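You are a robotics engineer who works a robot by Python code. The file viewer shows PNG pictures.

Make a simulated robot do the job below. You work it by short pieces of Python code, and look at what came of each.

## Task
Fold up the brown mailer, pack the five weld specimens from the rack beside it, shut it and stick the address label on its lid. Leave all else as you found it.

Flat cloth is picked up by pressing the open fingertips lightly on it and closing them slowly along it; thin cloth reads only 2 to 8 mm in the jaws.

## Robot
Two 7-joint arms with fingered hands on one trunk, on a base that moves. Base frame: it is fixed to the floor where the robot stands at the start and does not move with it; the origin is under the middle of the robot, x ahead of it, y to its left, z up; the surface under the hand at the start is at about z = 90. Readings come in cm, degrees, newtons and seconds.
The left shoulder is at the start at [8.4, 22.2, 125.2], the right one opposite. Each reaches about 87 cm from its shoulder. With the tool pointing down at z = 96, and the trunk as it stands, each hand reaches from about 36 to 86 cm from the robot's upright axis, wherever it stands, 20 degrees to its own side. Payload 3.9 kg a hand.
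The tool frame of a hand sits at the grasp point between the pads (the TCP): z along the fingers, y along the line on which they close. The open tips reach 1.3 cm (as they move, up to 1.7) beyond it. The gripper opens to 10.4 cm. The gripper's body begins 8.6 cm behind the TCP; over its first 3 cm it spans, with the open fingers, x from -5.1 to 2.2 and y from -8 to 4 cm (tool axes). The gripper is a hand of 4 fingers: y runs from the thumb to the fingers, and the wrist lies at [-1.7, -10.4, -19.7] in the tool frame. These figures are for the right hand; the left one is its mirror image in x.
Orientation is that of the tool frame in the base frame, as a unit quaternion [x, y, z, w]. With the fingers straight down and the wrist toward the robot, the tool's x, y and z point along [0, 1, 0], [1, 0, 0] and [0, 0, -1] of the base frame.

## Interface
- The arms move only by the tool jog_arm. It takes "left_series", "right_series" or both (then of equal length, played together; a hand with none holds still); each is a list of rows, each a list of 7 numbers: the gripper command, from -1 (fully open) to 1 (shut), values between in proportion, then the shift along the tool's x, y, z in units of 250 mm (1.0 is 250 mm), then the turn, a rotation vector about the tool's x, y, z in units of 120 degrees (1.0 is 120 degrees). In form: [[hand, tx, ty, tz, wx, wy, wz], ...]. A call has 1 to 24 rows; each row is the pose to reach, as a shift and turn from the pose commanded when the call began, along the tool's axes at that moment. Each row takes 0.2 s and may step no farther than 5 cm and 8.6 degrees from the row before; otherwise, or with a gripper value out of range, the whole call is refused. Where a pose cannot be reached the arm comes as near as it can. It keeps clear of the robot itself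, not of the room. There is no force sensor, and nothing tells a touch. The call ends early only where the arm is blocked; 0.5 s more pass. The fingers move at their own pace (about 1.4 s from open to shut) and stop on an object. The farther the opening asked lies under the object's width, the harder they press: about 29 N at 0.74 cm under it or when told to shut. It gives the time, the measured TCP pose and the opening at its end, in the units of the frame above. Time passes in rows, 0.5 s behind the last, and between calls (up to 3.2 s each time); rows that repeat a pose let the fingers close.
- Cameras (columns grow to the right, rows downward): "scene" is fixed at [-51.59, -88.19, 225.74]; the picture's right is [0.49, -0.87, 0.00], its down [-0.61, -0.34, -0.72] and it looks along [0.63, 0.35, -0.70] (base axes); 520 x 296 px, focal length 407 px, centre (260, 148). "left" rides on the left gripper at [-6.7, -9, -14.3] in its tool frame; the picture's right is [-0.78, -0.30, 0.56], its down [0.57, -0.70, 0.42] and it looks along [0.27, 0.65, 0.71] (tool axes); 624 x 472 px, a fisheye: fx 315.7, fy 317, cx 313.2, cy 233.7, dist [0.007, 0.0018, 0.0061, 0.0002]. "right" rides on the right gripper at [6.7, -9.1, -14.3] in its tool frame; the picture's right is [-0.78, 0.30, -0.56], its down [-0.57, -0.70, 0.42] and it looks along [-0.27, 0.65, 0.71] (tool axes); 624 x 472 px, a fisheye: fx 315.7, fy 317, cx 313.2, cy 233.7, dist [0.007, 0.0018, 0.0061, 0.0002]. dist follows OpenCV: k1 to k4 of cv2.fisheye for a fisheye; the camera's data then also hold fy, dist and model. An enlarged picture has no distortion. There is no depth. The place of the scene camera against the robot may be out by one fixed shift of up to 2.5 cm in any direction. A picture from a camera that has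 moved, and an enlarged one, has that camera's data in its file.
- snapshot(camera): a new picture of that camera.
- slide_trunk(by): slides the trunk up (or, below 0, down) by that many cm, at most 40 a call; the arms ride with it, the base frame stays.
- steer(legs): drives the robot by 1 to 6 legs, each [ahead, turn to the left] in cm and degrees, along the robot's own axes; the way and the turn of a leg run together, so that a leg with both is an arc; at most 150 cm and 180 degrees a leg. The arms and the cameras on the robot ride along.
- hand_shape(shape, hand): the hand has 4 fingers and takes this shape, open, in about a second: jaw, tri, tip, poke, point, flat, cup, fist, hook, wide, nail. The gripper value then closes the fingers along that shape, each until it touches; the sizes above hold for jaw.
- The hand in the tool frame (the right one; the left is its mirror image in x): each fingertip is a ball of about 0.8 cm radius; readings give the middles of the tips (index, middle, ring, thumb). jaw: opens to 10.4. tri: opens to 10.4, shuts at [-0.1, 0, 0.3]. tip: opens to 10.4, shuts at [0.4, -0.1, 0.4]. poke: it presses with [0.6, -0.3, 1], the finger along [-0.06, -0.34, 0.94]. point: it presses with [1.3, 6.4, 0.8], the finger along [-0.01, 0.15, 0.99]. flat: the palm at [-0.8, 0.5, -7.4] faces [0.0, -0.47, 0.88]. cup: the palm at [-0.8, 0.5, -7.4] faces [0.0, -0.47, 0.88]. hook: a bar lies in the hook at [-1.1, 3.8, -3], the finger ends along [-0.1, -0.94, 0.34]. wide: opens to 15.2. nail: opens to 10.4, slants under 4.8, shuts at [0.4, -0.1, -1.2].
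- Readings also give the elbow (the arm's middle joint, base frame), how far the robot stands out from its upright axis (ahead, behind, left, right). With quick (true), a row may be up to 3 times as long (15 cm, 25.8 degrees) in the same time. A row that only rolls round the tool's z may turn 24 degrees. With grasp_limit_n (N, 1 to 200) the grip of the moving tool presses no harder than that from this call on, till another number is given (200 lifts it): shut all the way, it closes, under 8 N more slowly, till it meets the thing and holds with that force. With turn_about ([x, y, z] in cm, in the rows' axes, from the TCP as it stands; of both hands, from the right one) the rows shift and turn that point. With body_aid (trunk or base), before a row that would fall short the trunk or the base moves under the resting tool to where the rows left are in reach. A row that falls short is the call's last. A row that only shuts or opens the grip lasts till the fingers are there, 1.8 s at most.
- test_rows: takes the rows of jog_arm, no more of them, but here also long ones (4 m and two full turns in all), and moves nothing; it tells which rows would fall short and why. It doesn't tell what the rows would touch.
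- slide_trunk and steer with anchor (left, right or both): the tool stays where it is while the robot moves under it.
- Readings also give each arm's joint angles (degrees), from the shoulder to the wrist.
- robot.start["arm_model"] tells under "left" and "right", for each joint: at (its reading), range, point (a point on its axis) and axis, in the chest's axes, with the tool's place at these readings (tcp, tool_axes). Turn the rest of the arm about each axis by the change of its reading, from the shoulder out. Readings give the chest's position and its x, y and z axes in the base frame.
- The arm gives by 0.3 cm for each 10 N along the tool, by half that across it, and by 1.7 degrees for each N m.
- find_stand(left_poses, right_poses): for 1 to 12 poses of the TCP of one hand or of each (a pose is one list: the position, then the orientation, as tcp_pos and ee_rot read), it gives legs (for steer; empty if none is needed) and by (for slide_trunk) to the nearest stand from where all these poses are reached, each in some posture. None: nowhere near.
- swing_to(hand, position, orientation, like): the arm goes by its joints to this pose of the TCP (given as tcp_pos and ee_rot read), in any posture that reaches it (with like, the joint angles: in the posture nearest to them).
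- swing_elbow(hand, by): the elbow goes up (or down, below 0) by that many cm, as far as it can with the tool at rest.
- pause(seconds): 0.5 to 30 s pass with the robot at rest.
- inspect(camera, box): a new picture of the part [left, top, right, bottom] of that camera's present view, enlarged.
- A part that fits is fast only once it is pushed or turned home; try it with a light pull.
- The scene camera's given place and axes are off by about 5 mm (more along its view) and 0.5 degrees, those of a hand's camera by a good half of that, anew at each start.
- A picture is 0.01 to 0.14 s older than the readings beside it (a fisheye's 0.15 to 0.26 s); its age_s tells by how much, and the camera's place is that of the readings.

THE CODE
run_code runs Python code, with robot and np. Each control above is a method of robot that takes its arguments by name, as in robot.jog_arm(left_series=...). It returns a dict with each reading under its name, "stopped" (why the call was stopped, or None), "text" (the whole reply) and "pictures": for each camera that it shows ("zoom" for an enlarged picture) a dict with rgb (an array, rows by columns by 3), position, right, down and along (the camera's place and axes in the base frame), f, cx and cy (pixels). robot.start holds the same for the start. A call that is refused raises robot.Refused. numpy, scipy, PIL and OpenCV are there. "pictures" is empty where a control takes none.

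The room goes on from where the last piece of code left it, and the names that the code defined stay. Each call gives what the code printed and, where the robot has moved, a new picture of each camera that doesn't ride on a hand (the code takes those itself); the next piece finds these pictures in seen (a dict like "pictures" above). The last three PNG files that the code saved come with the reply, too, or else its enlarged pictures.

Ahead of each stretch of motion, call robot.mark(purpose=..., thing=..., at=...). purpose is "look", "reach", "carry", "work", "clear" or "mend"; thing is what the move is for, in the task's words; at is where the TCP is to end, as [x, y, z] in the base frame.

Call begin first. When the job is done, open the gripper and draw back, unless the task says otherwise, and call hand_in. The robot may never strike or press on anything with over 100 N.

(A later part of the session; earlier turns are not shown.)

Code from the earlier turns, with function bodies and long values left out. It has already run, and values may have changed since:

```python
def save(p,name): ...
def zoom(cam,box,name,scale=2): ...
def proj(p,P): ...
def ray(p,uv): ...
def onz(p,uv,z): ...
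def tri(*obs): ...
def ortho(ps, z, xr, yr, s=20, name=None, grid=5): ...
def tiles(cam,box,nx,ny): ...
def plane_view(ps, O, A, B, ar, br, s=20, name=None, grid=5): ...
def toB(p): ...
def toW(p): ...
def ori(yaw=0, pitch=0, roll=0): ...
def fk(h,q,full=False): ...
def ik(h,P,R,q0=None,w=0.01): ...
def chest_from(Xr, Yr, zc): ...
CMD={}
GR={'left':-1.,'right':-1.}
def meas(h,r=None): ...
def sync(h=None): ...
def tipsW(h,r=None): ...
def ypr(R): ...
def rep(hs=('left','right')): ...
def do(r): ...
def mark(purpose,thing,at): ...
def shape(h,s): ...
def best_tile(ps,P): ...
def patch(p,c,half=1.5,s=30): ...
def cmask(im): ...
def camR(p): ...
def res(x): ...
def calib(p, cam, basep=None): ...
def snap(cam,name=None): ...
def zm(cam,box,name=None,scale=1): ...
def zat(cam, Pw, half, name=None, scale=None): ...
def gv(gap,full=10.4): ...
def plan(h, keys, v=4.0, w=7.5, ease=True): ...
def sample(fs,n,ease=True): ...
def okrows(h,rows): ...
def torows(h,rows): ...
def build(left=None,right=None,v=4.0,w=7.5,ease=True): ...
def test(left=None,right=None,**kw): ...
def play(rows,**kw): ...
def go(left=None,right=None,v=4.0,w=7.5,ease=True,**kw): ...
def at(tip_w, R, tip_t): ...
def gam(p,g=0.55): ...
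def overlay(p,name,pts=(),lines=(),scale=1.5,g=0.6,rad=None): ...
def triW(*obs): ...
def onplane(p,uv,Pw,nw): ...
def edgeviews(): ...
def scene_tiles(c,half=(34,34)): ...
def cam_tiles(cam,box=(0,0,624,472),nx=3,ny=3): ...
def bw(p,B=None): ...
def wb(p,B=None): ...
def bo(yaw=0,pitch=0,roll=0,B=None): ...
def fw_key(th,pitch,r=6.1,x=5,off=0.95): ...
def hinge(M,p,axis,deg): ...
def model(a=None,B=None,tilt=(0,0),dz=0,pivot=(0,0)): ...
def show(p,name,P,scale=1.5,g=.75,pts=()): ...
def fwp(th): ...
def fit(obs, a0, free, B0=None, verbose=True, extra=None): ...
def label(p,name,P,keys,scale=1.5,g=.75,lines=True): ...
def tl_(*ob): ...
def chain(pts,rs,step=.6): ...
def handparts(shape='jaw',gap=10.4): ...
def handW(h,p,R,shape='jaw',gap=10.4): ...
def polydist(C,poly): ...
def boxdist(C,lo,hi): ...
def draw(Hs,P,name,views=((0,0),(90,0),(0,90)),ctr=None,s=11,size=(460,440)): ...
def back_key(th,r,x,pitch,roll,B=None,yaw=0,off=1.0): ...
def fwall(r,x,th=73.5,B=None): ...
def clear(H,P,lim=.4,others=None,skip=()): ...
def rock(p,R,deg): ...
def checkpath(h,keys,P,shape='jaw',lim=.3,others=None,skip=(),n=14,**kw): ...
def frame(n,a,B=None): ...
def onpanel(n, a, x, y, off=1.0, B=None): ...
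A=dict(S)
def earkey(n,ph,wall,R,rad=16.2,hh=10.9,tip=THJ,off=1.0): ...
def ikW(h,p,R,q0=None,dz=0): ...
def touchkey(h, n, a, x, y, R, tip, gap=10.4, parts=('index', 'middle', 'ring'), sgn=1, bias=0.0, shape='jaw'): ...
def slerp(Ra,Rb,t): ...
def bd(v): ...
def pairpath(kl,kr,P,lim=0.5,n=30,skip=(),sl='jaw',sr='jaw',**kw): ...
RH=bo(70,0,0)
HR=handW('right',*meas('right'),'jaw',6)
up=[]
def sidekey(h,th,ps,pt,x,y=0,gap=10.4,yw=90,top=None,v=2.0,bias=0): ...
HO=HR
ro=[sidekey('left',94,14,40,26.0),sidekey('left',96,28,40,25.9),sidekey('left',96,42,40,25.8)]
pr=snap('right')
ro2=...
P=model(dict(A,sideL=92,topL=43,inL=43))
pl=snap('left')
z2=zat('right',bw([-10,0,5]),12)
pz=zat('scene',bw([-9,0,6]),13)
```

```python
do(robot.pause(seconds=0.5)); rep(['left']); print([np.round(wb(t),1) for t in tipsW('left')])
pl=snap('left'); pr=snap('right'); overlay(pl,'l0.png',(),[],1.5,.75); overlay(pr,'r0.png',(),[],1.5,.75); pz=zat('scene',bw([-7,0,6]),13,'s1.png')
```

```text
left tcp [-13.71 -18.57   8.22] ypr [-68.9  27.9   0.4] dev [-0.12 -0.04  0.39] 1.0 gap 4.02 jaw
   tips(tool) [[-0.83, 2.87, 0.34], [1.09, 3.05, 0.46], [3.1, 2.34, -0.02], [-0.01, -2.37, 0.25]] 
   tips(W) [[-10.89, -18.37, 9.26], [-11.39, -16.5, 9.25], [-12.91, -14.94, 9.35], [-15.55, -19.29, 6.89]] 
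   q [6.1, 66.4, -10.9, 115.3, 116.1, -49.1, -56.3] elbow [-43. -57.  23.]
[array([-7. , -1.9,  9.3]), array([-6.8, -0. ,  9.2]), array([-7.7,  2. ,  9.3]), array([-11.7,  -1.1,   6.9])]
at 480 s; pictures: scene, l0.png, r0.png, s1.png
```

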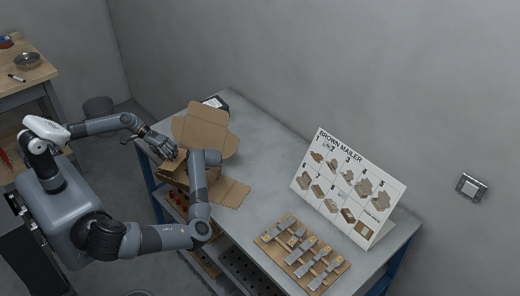

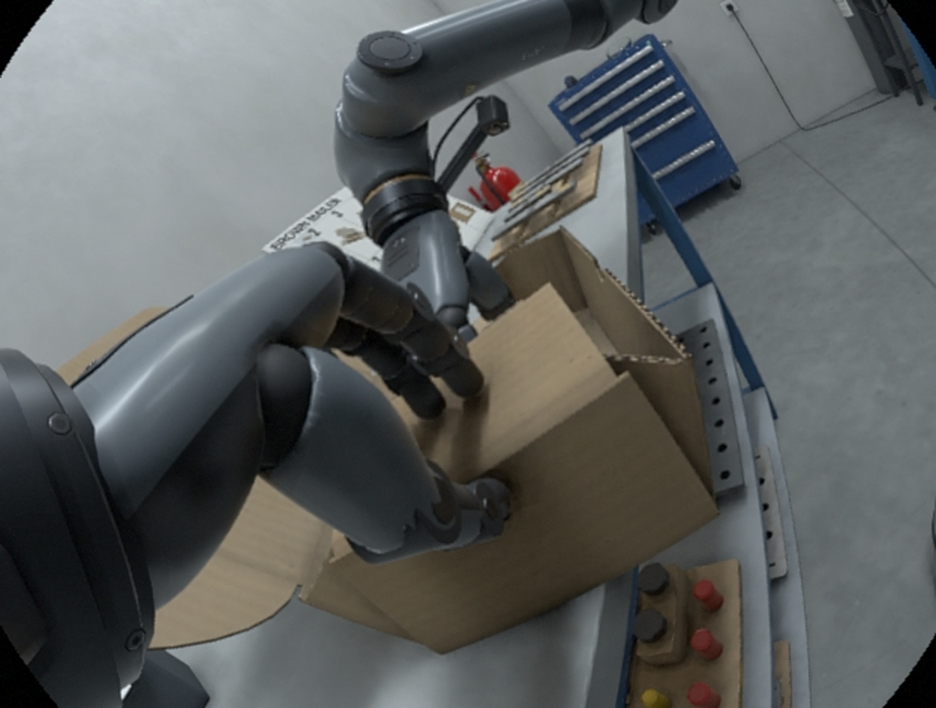

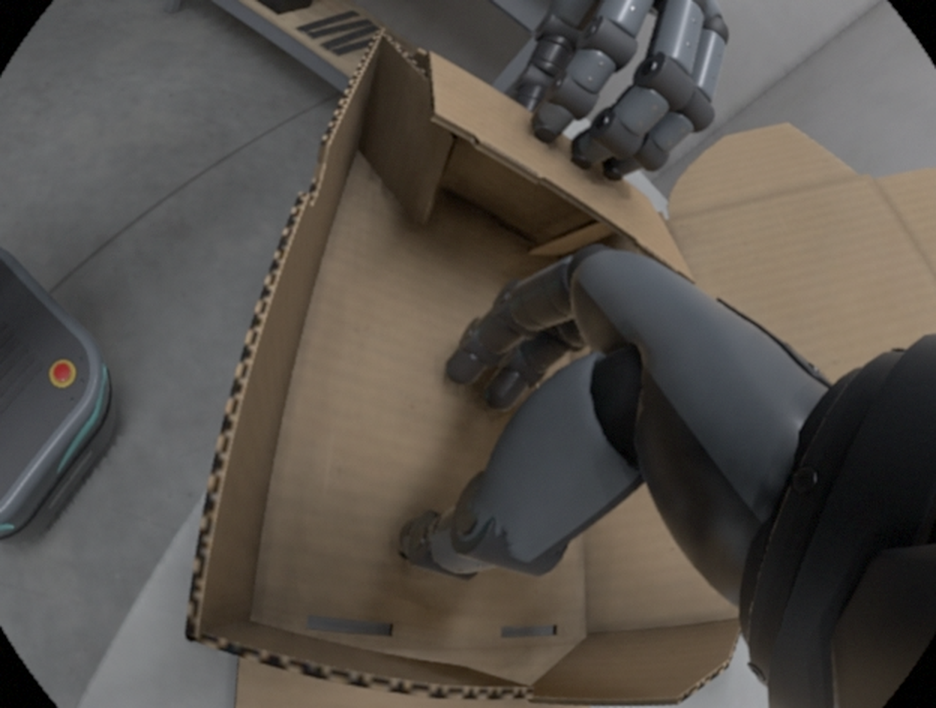

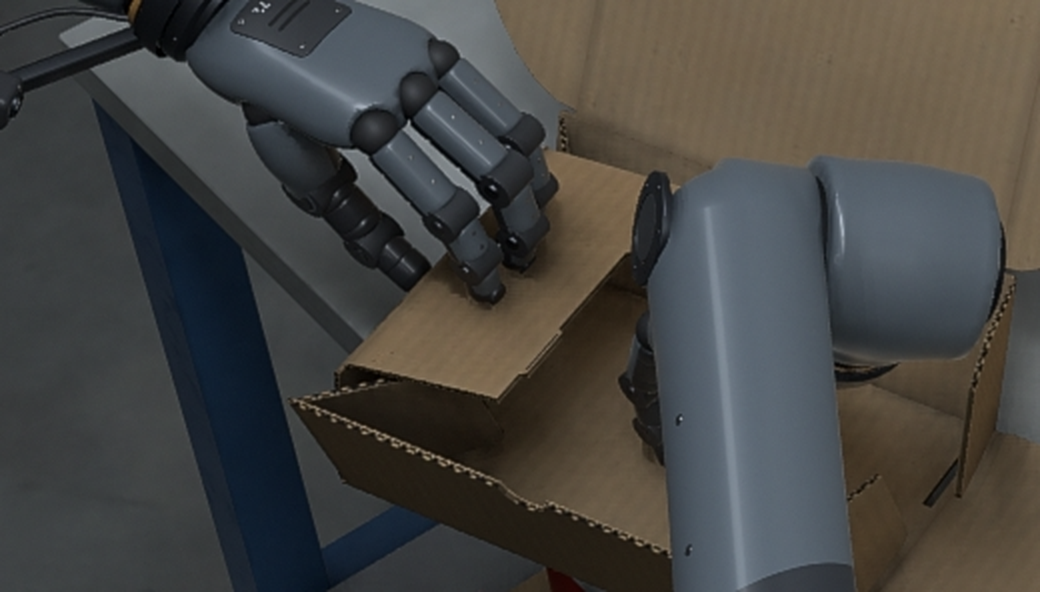

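```python
obs=[(pl,1.5,'sideL',0,(717,514)),(pl,1.5,'sideL',1,(627,372)),(pl,1.5,'inL',1,(550,284)),(pl,1.5,'sideL',3,(443,653)),(pl,1.5,'front',3,(688,357)),(pl,1.5,'front',2,(563,226)),(pl,1.5,'back',3,(300,597)),
(pr,1.5,'front',3,(382,29)),(pr,1.5,'front',2,(190,637)),(pr,1.5,'feL',2,(428,220)),(pr,1.5,'inL',1,(432,121)),(pr,1.5,'beR',2,(533,699)),(pr,1.5,'beR',3,(680,699)),(pr,1.5,'feR',3,(527,690)),(pr,1.5,'dustL',5,(787,123)),(pr,1.5,'beL',2,(531,252)),(pr,1.5,'slotR0',0,(308,617)),(pr,1.5,'slotR1',3,(555,626)),
(pz,2,'inL',1,(499,399)),(pz,2,'front',3,(291,400)),(pz,2,'beR',2,(960,495)),(pz,2,'feR',3,(878,476)),(pz,2,'back',2,(1012,277)),(pz,2,'sideL',1,(337,373))]
S,B,P=fit(obs,dict(A,sideL=100,topL=35,inL=45,feL=125,beL=125),['cx','cy','yaw','back','lid','front','feL','beL','beR','feR','sideL','inL'])
show(pl,'l0.png',P); show(pr,'r0.png',P); show(pz,'s1.png',P,2)
```

```text
{'cx': -5.04, 'cy': -14.2, 'yaw': 21.5, 'back': 70.89, 'lid': -9.83, 'front': 73.46, 'feL': 141.84, 'beL': 130.41, 'beR': 72.96, 'feR': 82.94, 'sideL': 99.63, 'inL': 39.69} res [0.3  0.19 0.22 0.17 0.25 0.21 0.08 0.25 0.14 0.07 0.25 0.12 0.01 0.21
 0.21 0.15 0.2  0.26 0.07 0.04 0.09 0.11 0.17 0.19]
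at 480 s; pictures: l0.png, r0.png, s1.png
```

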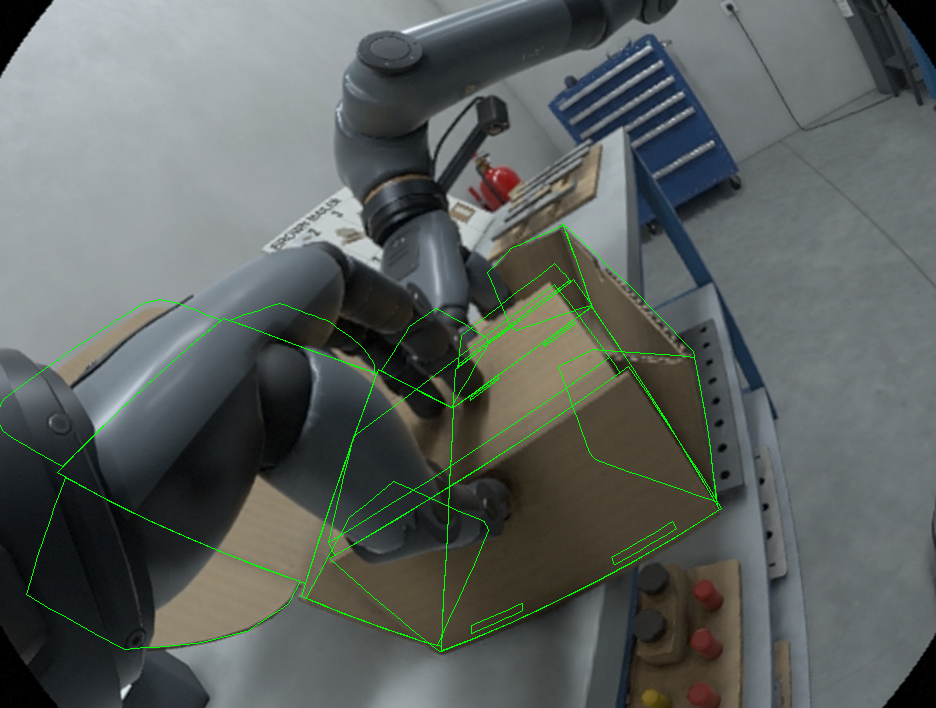

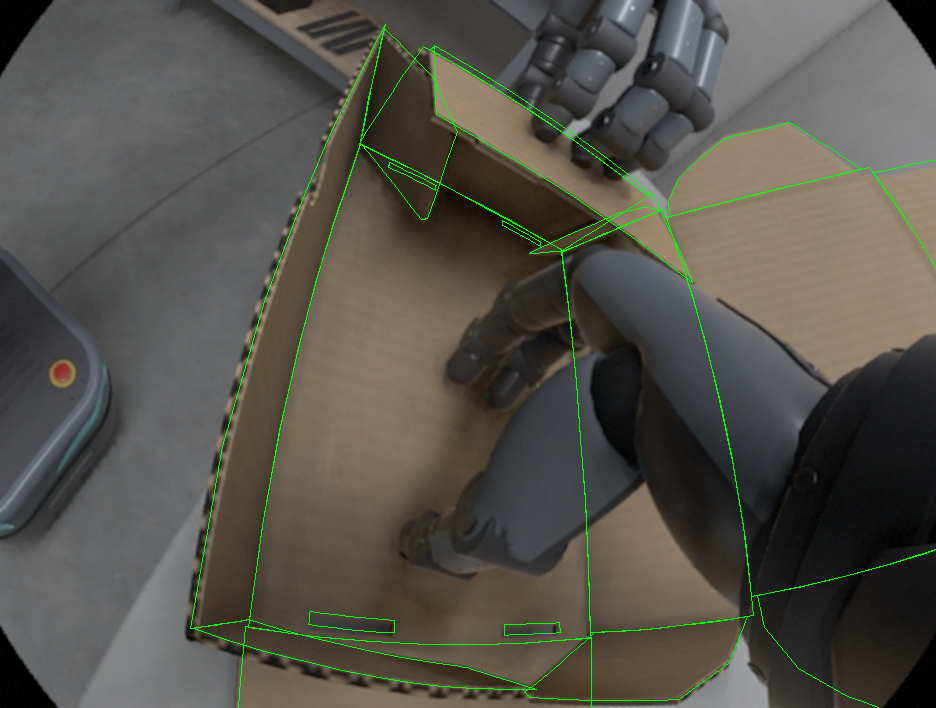

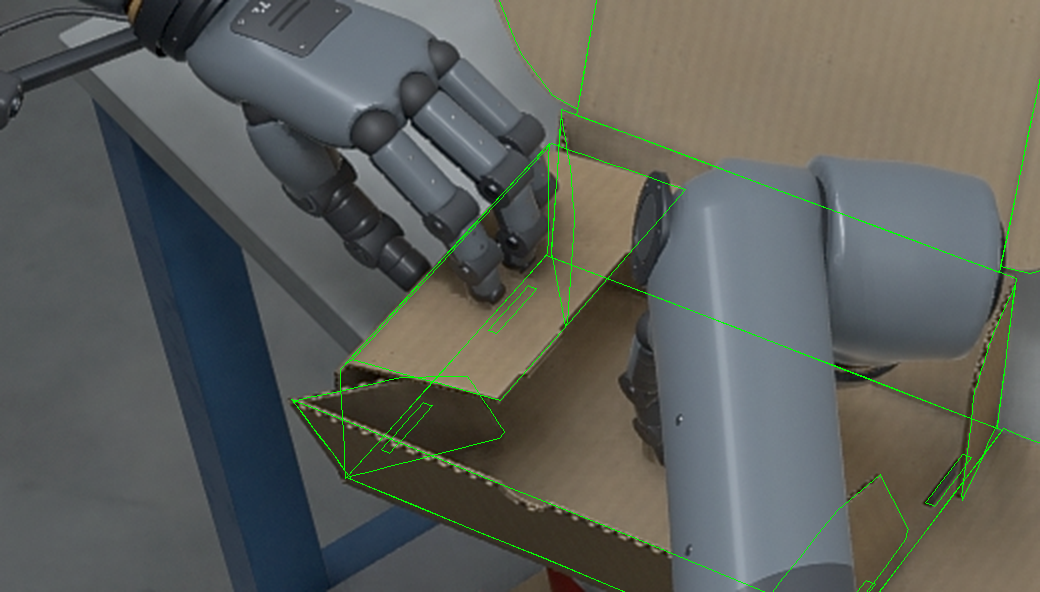

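```python
BX=B; A.update({k:S[k] for k in('back','lid','front','beR','feR')}); A.update(feL=100,beL=100)
k=sidekey('left',87,82,26,24.6,gap=4.9,v=0.5)
print(np.round(wb(CMD['left'][0]),1),np.round(wb(k[0]),1))
mark('work','left side wall of the mailer',k[0])
go([k],None); rep(['left']); print([np.round(wb(t),1) for t in tipsW('left')])
P=model(dict(A,sideL=87,topL=41,inL=41)); pl=snap('left'); show(pl,'l0.png',P); z2=zat('right',bw([-10,0,5]),12); show(z2,'z2.png',P); pz=zat('scene',bw([-9,0,6]),13); show(pz,'s1.png',P,2)
```

```text
(87, 82) mid [-7.6 -0.  10. ] thumb [-13.6  -1.1   7.3] thumb-sideL 0.5; thumb-topL 0.5
[-9.5 -0.9  7.8] [-10.7  -1.1   9. ]
left tcp [-14.81 -19.17   9.07] ypr [-68.5  26.4   0. ] dev [-0.22 -0.03  0.1 ] 0.4 gap 4.39 jaw
   tips(tool) [[-1.02, 3.14, 0.43], [1.09, 3.05, 0.46], [3.14, 3.27, 0.01], [-0.04, -2.94, 0.3]] 
   tips(W) [[-11.64, -19.02, 10.08], [-12.48, -17.08, 10.01], [-13.23, -15.18, 10.52], [-17.12, -20.13, 7.5]] 
   q [4.3, 68.7, -8.5, 116.7, 116.7, -49.9, -55.2] elbow [-43. -58.  24.]
[array([-7.9, -2.1, 10.1]), array([-8.,  0., 10.]), array([-8. ,  2.1, 10.5]), array([-13.4,  -1.1,   7.5])]
at 482 s; pictures: scene, l0.png, z2.png, s1.png
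```

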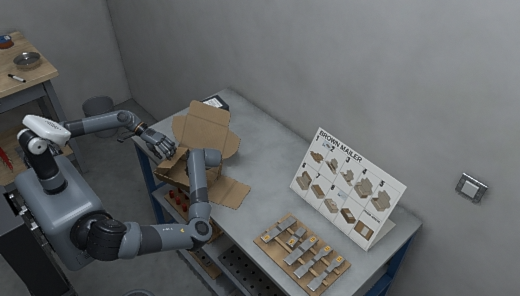

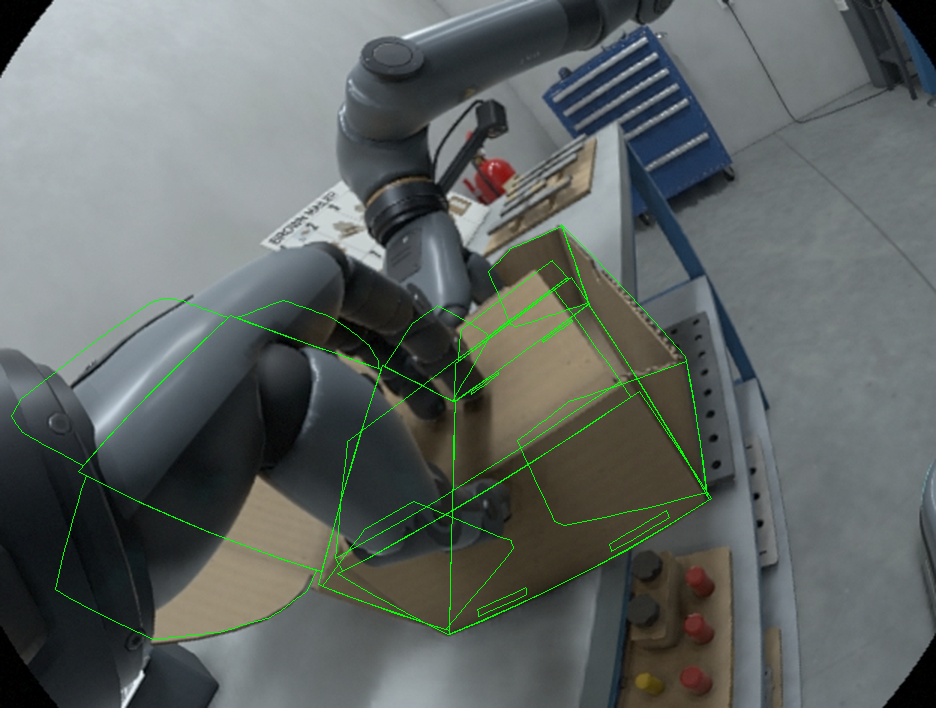

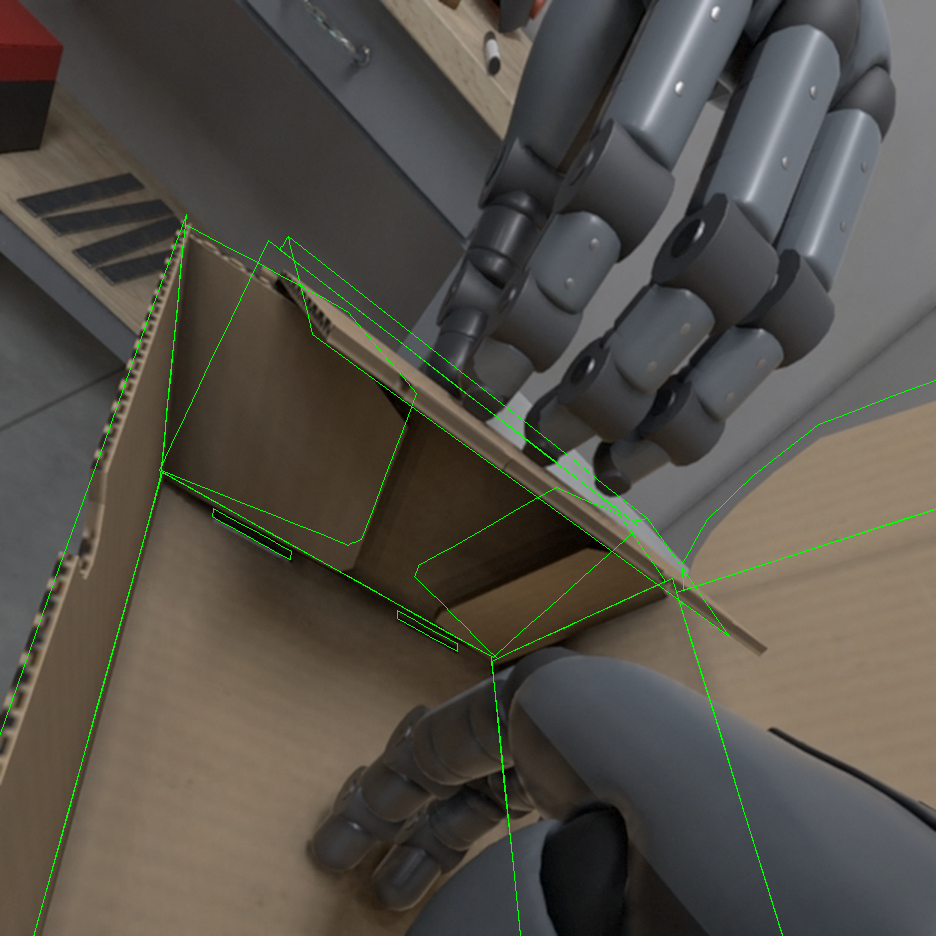

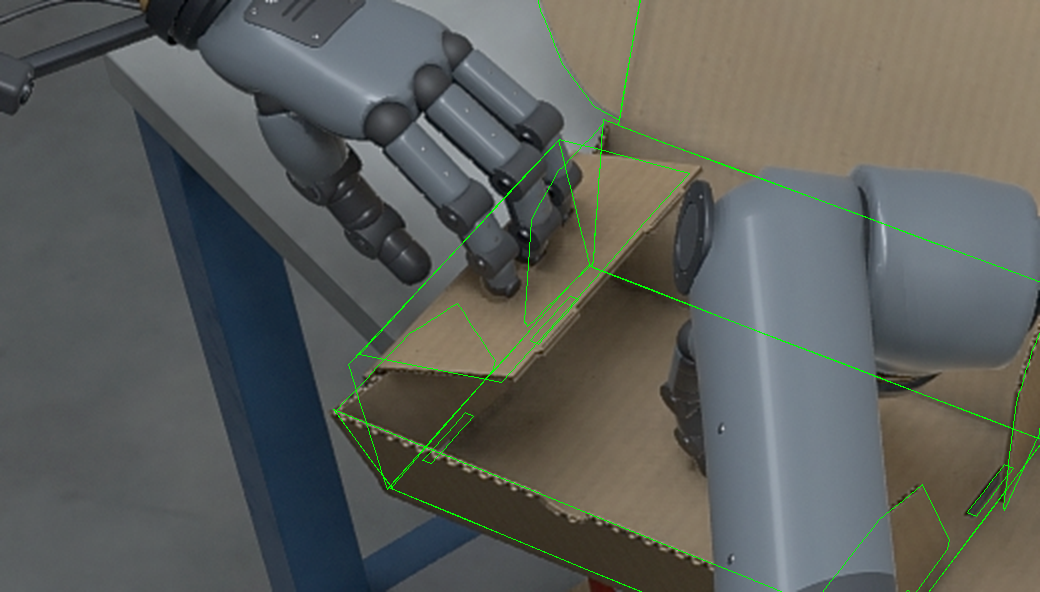

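```python
A.update(sideL=92,topL=40,inL=42,front=74,back=70)
def earpinch(n,w,ph,roll,rad=16.2,hh=5.0,dz=0,s=1,yw=None):
    wn='front' if n[0]=='f' else 'back'; a=dict(A); a[n]=ph; a[wn]=w
    R=bo(s*(90 if yw is None else yw),0,roll); c=onpanel(n,a,s*rad,(7.45+hh)*(-1 if wn=='front' else 1),0)+[0,0,dz]
    return at(c,R,np.array([0,0,.35])),R
kL=[(CMD['left'][0]+bd([-.3,0,-.8]),CMD['left'][1],None,.4)]
p1,R1=earpinch('feR',74,85,-10,yw=86); p2,R2=earpinch('feR',82,87,-3,dz=-.1,yw=87); p3,R3=earpinch('feR',89,88,3,dz=-.25,yw=88)
kr=[(bw([4.8,-1.2,4]),RH,None),(bw([6.6,-2.2,9.2]),slerp(RH,R1,.35),None),(p1+bd([-.6,-.5,3.1]),R1,gv(4.6)),(p1,R1,gv(3.5),2)]
pairpath(kL,kr,model(A),lim=.6,skip=('table','inL','topL','sideL'))
for p,R,w in ((p1,R1,74),(p3,R3,89)): print(np.round(wb(p),1),clear(handW('right',p,R,'jaw',.2),model(dict(A,front=w,feR=87)),1.0),np.round(ikW('right',p,R)[0]))
```

```text
t=0.00 L [-10.7  -1.1   9. ]  | R [ 4.4 -0.8  0.8] index-base -0.6; middle-base -0.7; ring-base -0.3; thumb-base -0.5
  t=0.03 L [-10.7  -1.1   8.9]  | R [ 4.5 -0.9  1.5] index-base 0.1; middle-base 0.1; ring-base 0.5; thumb-base 0.3
  t=0.52 L [-10.9  -1.1   8.6]  | R [ 8.4 -3.2  9.5] thumb-feR 0.5
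  t=0.55 L [-10.9  -1.1   8.5]  | R [ 9.2 -3.7  9.5] thumb-feR 0.5
[12.  -4.5  6.6] index-feR -0.2; middle-feR -0.2; ring-feR 0.1; thumb-feR 0.3 [ 57.  46. -55.  99.  96. -65. -57.]
[11.8 -2.9  5.3] index-feR 0.1; middle-feR 0.1; ring-feR 0.3; thumb-feR 0.0 [ 65.  36. -59.  78. 106. -76. -61.]
at 482 s; pictures: none, as the robot has not moved
```

```python
kr[1]=(bw([6.6,-2.2,9.5]),)+kr[1][1:]; kr[2]=(p1+bd([-.6,-.5,3.3]),R1,gv(4.6))
mark('reach','front right ear of the mailer',p1); go(kL,kr); rep()
P=model(A); pl=snap('left'); show(pl,'l0.png',P); pr=snap('right'); show(pr,'r0.png',P); pz=zat('scene',bw([0,0,6]),17); show(pz,'s1.png',P,2)
```

```text
left tcp [-14.82 -19.07   8.7 ] ypr [-68.7  27.3   0.6] dev [0.05 0.18 0.53] 1.4 gap 4.93 jaw
   tips(tool) [[-0.93, 3.14, 0.33], [1.18, 3.39, 0.41], [3.14, 3.27, 0.01], [-0.02, -3.31, 0.26]] 
   tips(W) [[-11.74, -18.87, 9.84], [-12.28, -16.81, 9.9], [-13.26, -15.1, 10.22], [-17.45, -20.11, 6.95]] 
   q [3.8, 68.5, -8.8, 115.9, 117.9, -49.3, -57.5] elbow [-43. -58.  24.]
right tcp [  7.71 -13.94   6.74] ypr [107.5  -0.  -10. ] dev [-0.06  0.04  0.16] 0.1 gap 3.44 jaw
   tips(tool) [[0.88, 2.51, 0.46], [-1.07, 2.45, 0.44], [-3.21, 2.6, 0.06], [0.03, -2.63, 0.32]] 
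   tips(W) [[5.55, -15.45, 6.13], [5.03, -13.6, 6.49], [4.27, -11.7, 7.24], [10.21, -13.12, 6.42]] 
   q [48.1, 38.2, -43.2, 98.6, 86.2, -74.5, -56.6] elbow [ 41. -39.  22.]
at 484 s; pictures: scene, l0.png, r0.png, s1.png
```

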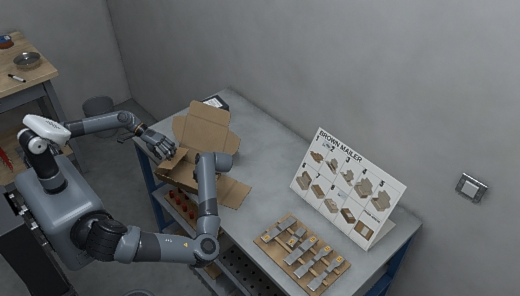

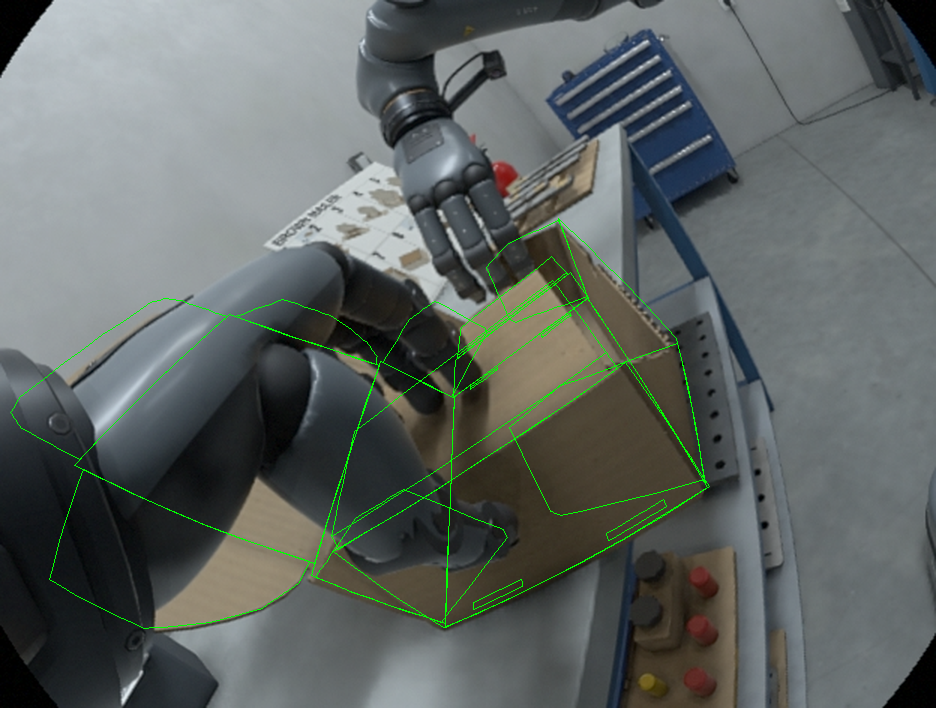

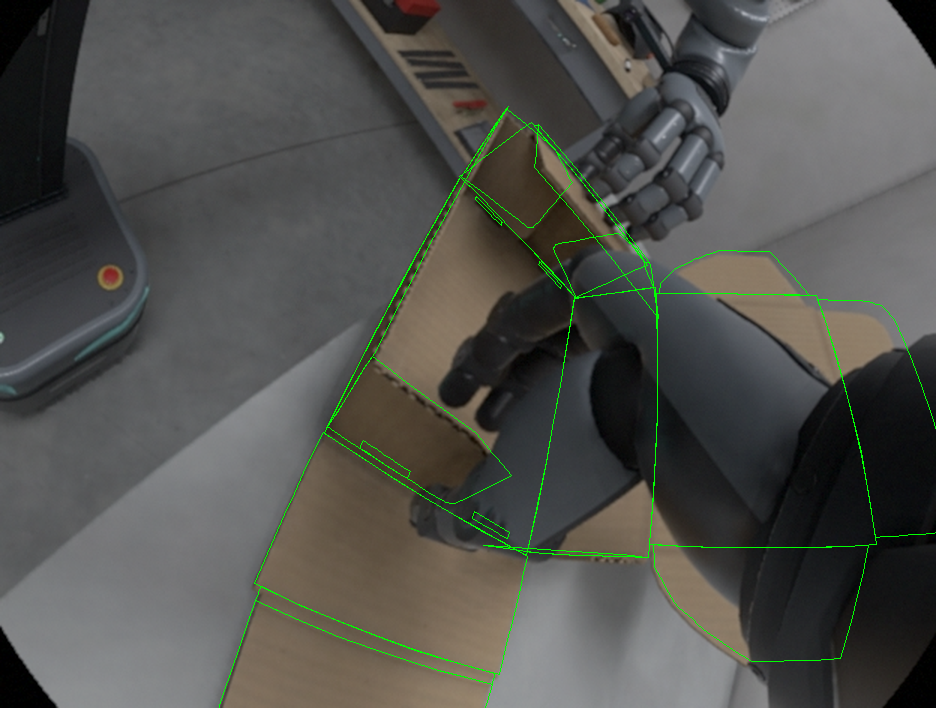

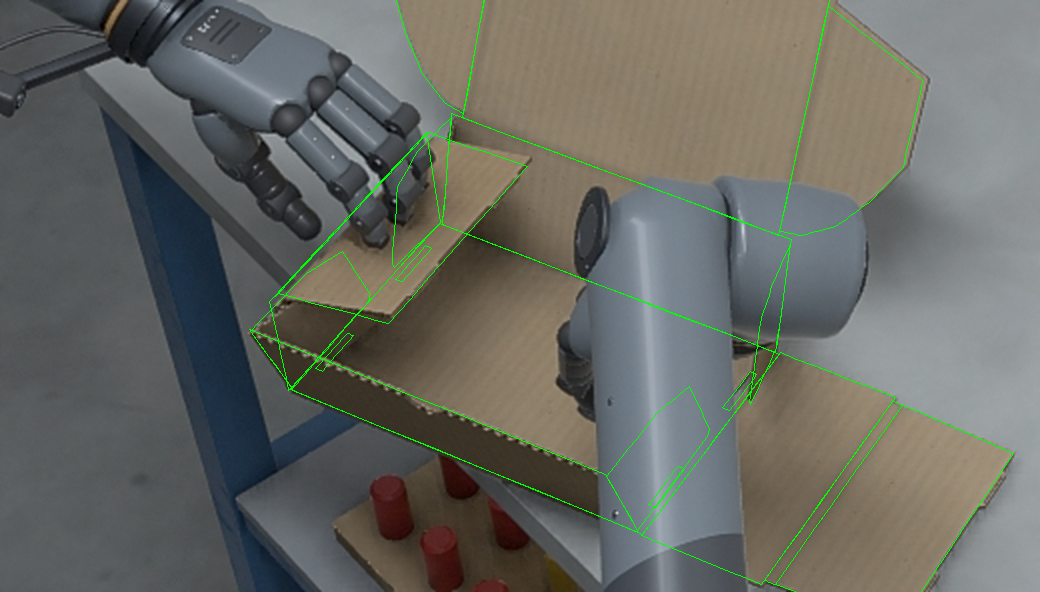

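```python
mark('work','front wall of the mailer',p3)
go(None,[(p1,R1,1)],grasp_limit_n=15); rep(['right'])
go(None,[(p2,R2,1,.7),(p3,R3,1,.7)]); rep()
P=model(dict(A,front=89,feL=90,feR=88)); pl=snap('left'); show(pl,'l0.png',P); z2=zat('right',bw([-10,-2,5]),12); show(z2,'z2.png',P); pz=zat('scene',bw([-7,0,6]),11,'s1.png')
```

```text
right tcp [  7.86 -13.82   6.61] ypr [107.5  -0.  -10. ] dev [0.09 0.15 0.03] 0.1 gap 0.0 jaw
   tips(tool) [[0.7, 0.76, 0.37], [-1.1, 0.63, 0.46], [-3.02, 0.43, 0.1], [-0.03, -0.88, 0.24]] 
   tips(W) [[7.32, -14.65, 6.12], [6.91, -12.9, 6.35], [6.55, -11.1, 7.04], [8.68, -13.49, 6.38]] 
   q [48.1, 38.2, -43.3, 98.5, 86.1, -74.5, -56.6] elbow [ 41. -39.  21.]
left tcp [-15.12 -19.13   8.75] ypr [-68.6  27.2   0.7] dev [-0.25  0.13  0.58] 1.3 gap 4.81 jaw
   tips(tool) [[-0.93, 3.14, 0.33], [1.08, 2.84, 0.3], [3.14, 3.27, 0.01], [-0.02, -3.31, 0.26]] 
   tips(W) [[-12.04, -18.92, 9.88], [-13.04, -17.15, 9.79], [-13.57, -15.15, 10.27], [-17.75, -20.18, 7.01]] 
   q [3.6, 68.7, -8.6, 115.9, 118.0, -49.3, -57.5] elbow [-43. -58.  24.]
right tcp [  6.81 -12.51   5.8 ] ypr [109.8   0.4   2.6] dev [-0.16  0.1   0.45] 0.6 gap 0.0 jaw
   tips(tool) [[0.71, 0.45, 0.45], [-1.15, 0.6, 0.42], [-3.01, 0.26, 0.03], [-0.03, -0.88, 0.24]] 
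   tips(W) [[6.64, -13.35, 5.39], [5.86, -11.65, 5.33], [5.55, -9.77, 5.63], [7.63, -12.19, 5.55]] 
   q [56.9, 29.4, -45.1, 78.7, 93.8, -84.7, -59.8] elbow [ 36. -35.  23.]
at 488 s; pictures: scene, l0.png, z2.png, s1.png
```

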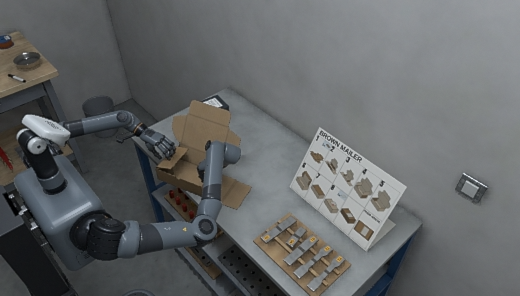

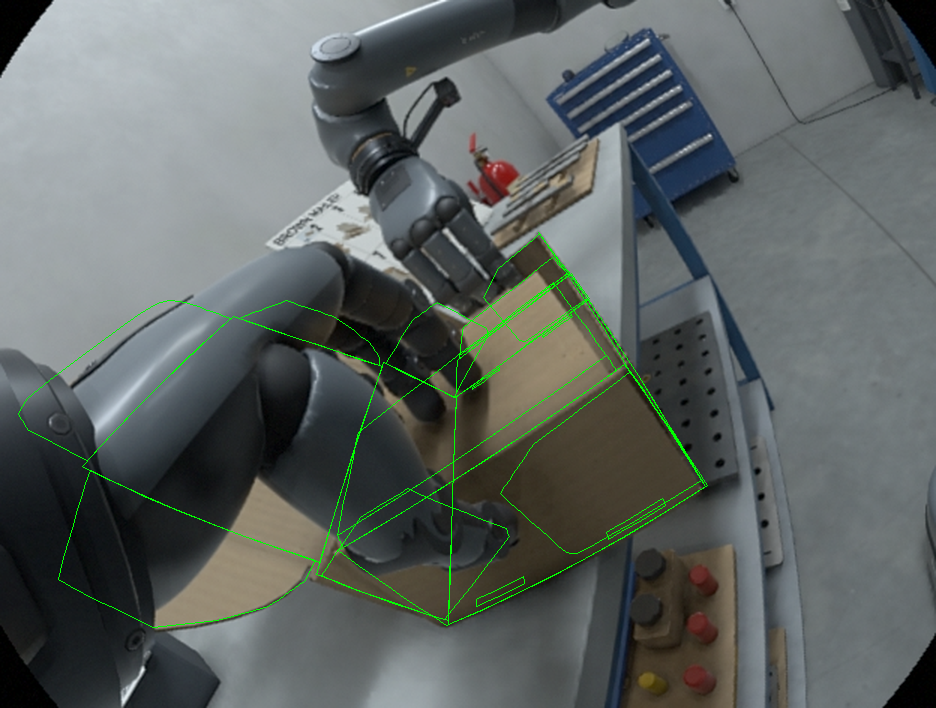

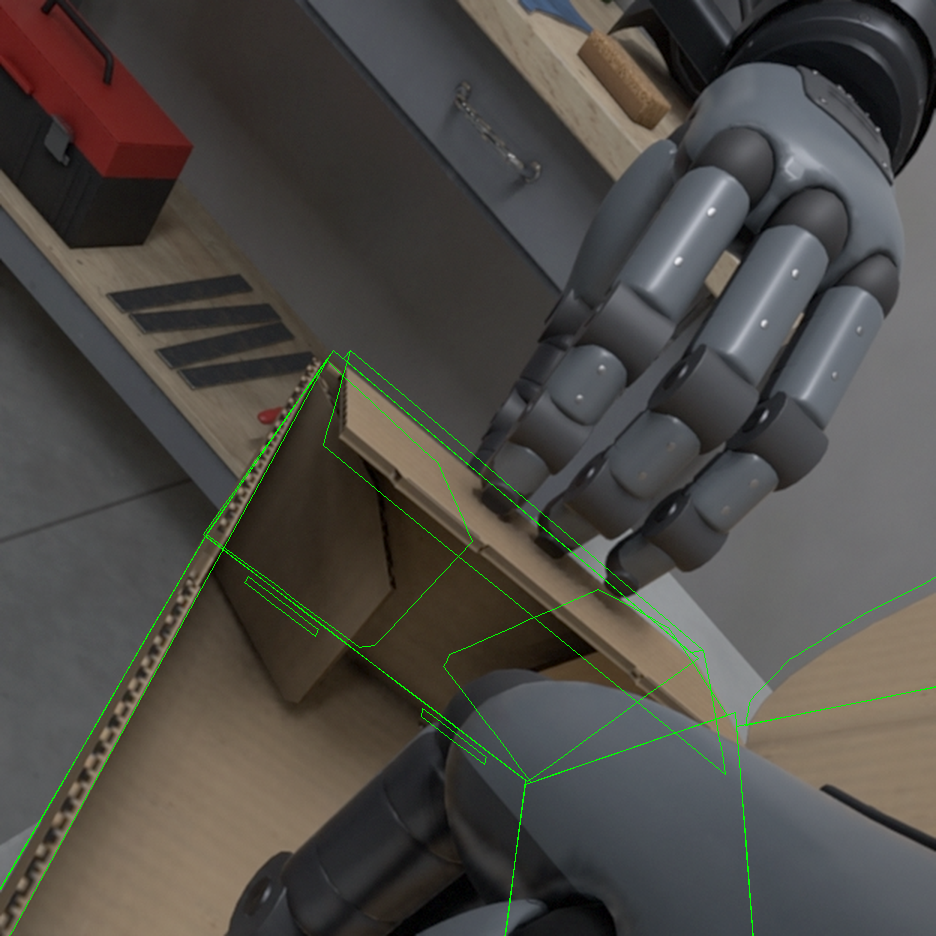

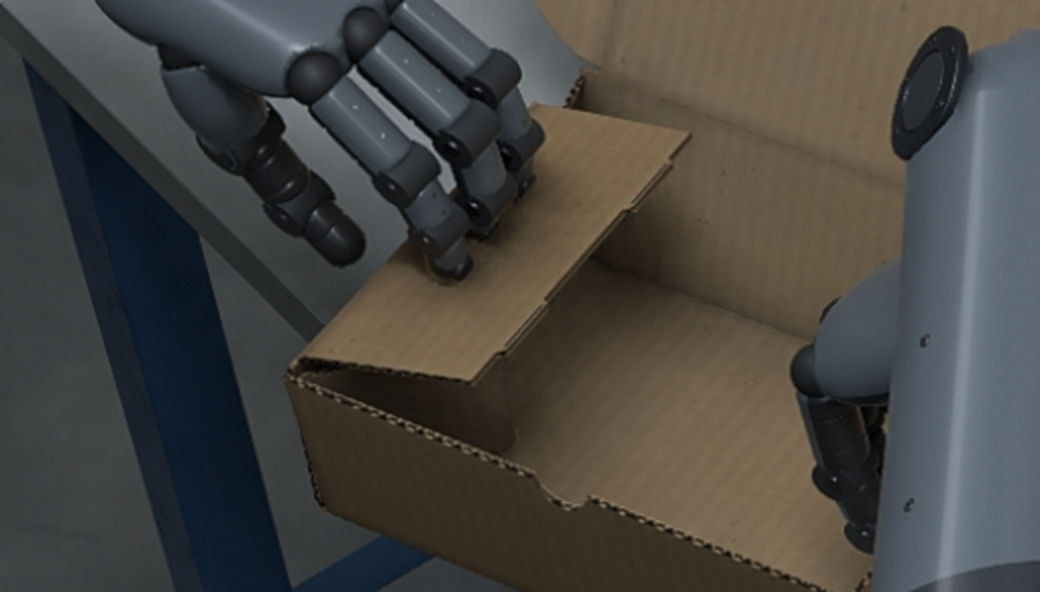

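```python
A.update(front=82,feR=87)
q1,Q1=earpinch('beR',70,78,13,rad=16.6,hh=4.8,yw=96); q2,Q2=earpinch('beR',80,84,5,rad=16.6,hh=4.8,dz=-.05,yw=93); q3,Q3=earpinch('beR',88,88,-2,rad=16.6,hh=4.8,dz=-.15,yw=90)
kr=[(CMD['right'][0]+bd([.2,0,.3]),R3,gv(3.2)),(bw([12.9,0.8,6.3]),slerp(R3,Q1,.5),gv(4.2)),(q1+bd([.2,0,0]),Q1,gv(4.2))]
pairpath(None,kr,model(A),lim=.6,skip=('table',),n=20)
for p,R,w,e in ((q1,Q1,70,78),(q2,Q2,80,84),(q3,Q3,88,88)): print(np.round(wb(p),1),clear(handW('right',p,R,'jaw',.2),model(dict(A,back=w,beR=e)),1.5),np.round(ikW('right',p,R)[0]))
```

```text
t=0.00 L [-11.   -1.1   8.2]  | R [11.8 -2.9  5.3] index-feR -0.0; middle-feR 0.0; thumb-feR -0.1
  t=0.05 L [-11.   -1.1   8.2]  | R [11.8 -2.9  5.4] index-feR 0.1; middle-feR 0.1; thumb-feR 0.1
  t=0.11 L [-11.   -1.1   8.2]  | R [11.8 -3.   5.4] index-feR 0.2; middle-feR 0.3; thumb-feR 0.3
  t=0.16 L [-11.   -1.1   8.2]  | R [11.9 -3.   5.4] index-feR 0.4; middle-feR 0.4; thumb-feR 0.5
  t=0.21 L [-11.   -1.1   8.2]  | R [11.9 -3.   5.4] index-feR 0.5; middle-feR 0.5
[12.6  4.6  6.7] index-beR 0.1; middle-beR -0.1; ring-back 1.2; ring-lid 1.3; ring-beR -0.3; ring-dustR 1.5; thumb-beR 0.1 [ 81.   5. -42.  21.  91. -96. -85.]
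[12.1  3.4  6.1] index-beR 0.0; middle-beR -0.1; ring-back 1.1; ring-lid 1.2; ring-beR -0.2; ring-dustR 1.5; thumb-beR 0.1 [ 78.  14. -58.  34. 108. -88. -82.]
[11.8  2.6  5.3] index-beR 0.0; middle-beR -0.0; ring-back 1.0; ring-lid 1.0; ring-beR -0.1; ring-dustR 1.5; thumb-beR 0.1 [ 69.  26. -58.  61. 104. -77. -72.]
at 488 s; pictures: none, as the robot has not moved
```

```python
q1,Q1=earpinch('beR',70,78,8,rad=16.6,hh=4.8,yw=94); q2,Q2=earpinch('beR',80,84,2,rad=16.6,hh=4.8,dz=-.05,yw=92); q3,Q3=earpinch('beR',88,88,-4,rad=16.6,hh=4.8,dz=-.15,yw=90)
kr=[(CMD['right'][0]+bd([.2,0,.3]),R3,gv(3.2)),(bw([12.9,0.8,6.3]),slerp(R3,Q1,.5),gv(4.2)),(q1+bd([.2,0,0]),Q1,gv(4.2))]
test(None,kr)
mark('reach','back right ear of the mailer',q1); go(None,kr); rep(['right'])
P=model(A); pr=snap('right'); show(pr,'r0.png',P); pl=snap('left'); show(pl,'l0.png',P); pz=zat('scene',bw([0,0,6]),17); show(pz,'s1.png',P,2)
```

```text
5 rows: right hand would fall short: row 5 (row 5: the arm is stretched; short by 1.5 cm and 2.0 degrees; no clear posture reaches the last pose from here; it does with the base 10.0 cm ahead and 0.0 to the left; it does with the tool turned by [4.0, -30.0, 0.0] degrees about the base axes; with body_aid the robot looks for a place from which the rows are in reach)
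right fingertips at the last pose, as now bent (base frame): [[43.6, -13.9, 96.5], [45.4, -13.5, 96.2], [47.3, -13.6, 96.3], [44.5, -15.1, 96.5]]
clock: 489.5
left_tcp_pos: [37.71, 9.19, 98.5]
left_ee_rot: [0.972, 0.023, 0.009, 0.232]
left_finger_gap: 4.99
left_shape: jaw
left_fingertips: [[-0.93, 3.14, 0.33], [1.03, 3.4, 0.36], [3.14, 3.27, 0.01], [-0.02, -3.31, 0.26]]
left_joint angles: [3.8, 68.6, -8.9, 115.8, 117.8, -49.3, -57.4]
left_elbow: [10.3, 48.0, 114.05]
right_tcp_pos: [43.08, -14.6, 96.75]
right_ee_rot: [-0.051, 0.997, -0.002, -0.061]
right_finger_gap: 4.13
right_shape: jaw
right_fingertips: [[0.87, 2.86, 0.48], [-1.12, 2.82, 0.39], [-3.17, 2.98, 0.05], [-0.06, -3.0, 0.3]]
right_joint angles: [79.3, 7.9, -44.8, 24.2, 95.5, -94.0, -84.3]
right_elbow: [13.4, -22.21, 121.32]
right hand out of reach, approached as far as the arm can: row 5 (row 5: the arm is stretched; short by 1.4 cm and 1.0 degrees)
right joints allow a turn about the tool's z of: [0.0, 0.0]
trunk travel left (down, up): [-70.0, 24.0]
robot x, y, heading: [-16.28, 5.47, -18.9]
stands out: [76.2, 23.5, 56.6, 29.2]
chest position: [-16.5, 5.45, 124.83]
chest axes: [[0.9457, -0.325, 0.0006], [0.325, 0.9457, 0.001], [-0.0008, -0.0007, 1.0]]
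right tcp [ 5.96 -6.38  6.75] ypr [1.145e+02 1.000e-01 7.000e+00] dev [ 0.73 -1.11  0.05] 1.4 gap 4.13 jaw
   tips(tool) [[0.87, 2.86, 0.48], [-1.12, 2.82, 0.39], [-3.17, 2.98, 0.05], [-0.06, -3.0, 0.3]] 
   tips(W) [[3.74, -8.41, 6.39], [2.96, -6.58, 6.23], [1.95, -4.76, 6.32], [8.68, -5.11, 6.44]] 
   q [79.3, 7.9, -44.8, 24.2, 95.5, -94.0, -84.3] elbow [ 23. -32.  31.]
at 490 s; pictures: scene, r0.png, l0.png, s1.png
```

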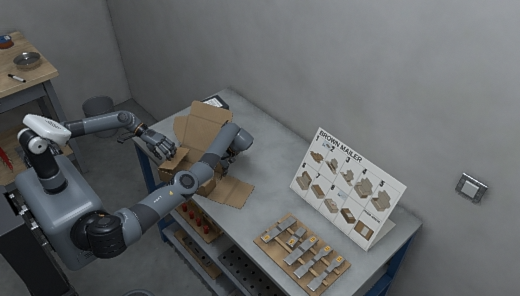

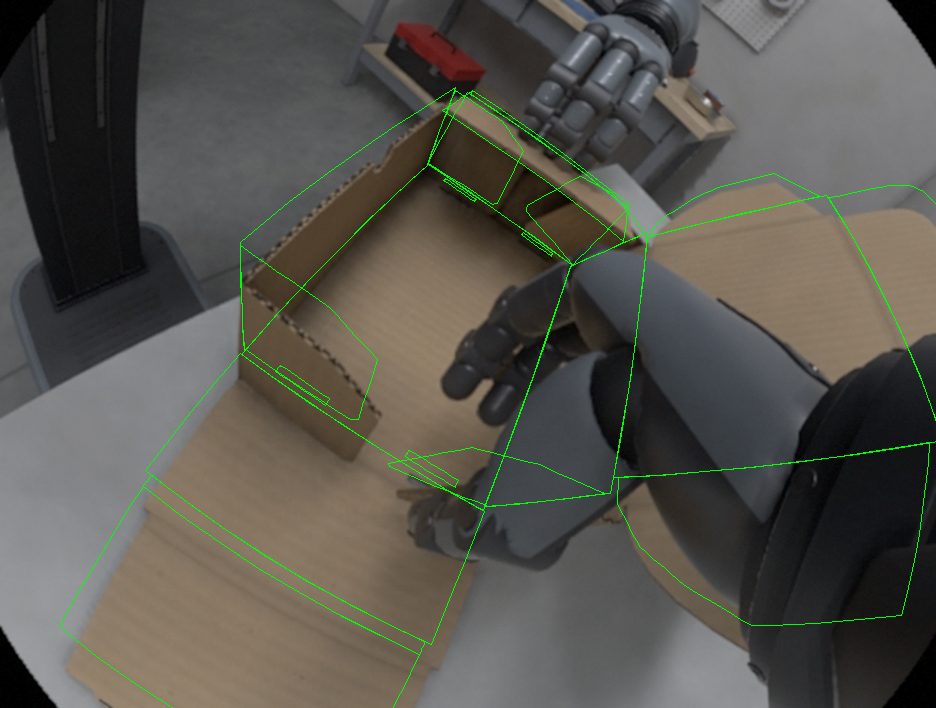

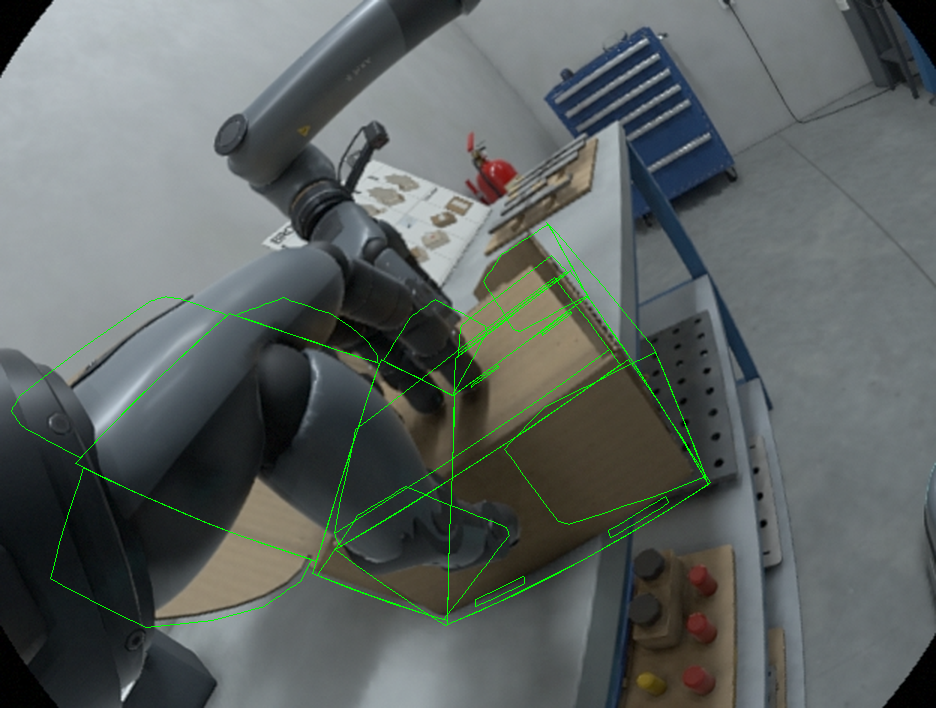

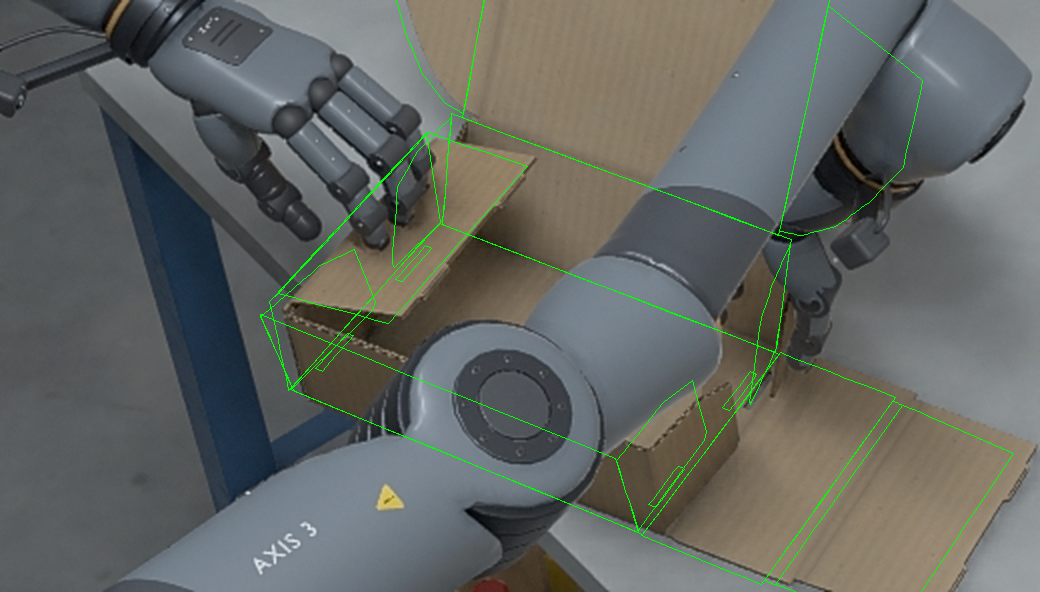

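```python
sync('right'); print(robot.test_rows(right_series=[[GR['right'],0,0,0,0,0,0]])['text'])
print(np.round(toB(CMD['right'][0]),2))
pl=snap('left'); pr=snap('right'); overlay(pl,'l0.png',(),[],1.5,.75); overlay(pr,'r0.png',(),[],1.5,.75); pz=zat('scene',bw([6,0,6]),20,'s1.png')
```

```text
every row is in reach
right fingertips at the last pose, as now bent (base frame): [[41.8, -11.8, 96.4], [43.7, -11.6, 96.1], [45.8, -11.3, 96.2], [43.3, -17.5, 96.3]]
[ 43.08 -14.6   96.75]
at 490 s; pictures: scene, l0.png, r0.png, s1.png
```

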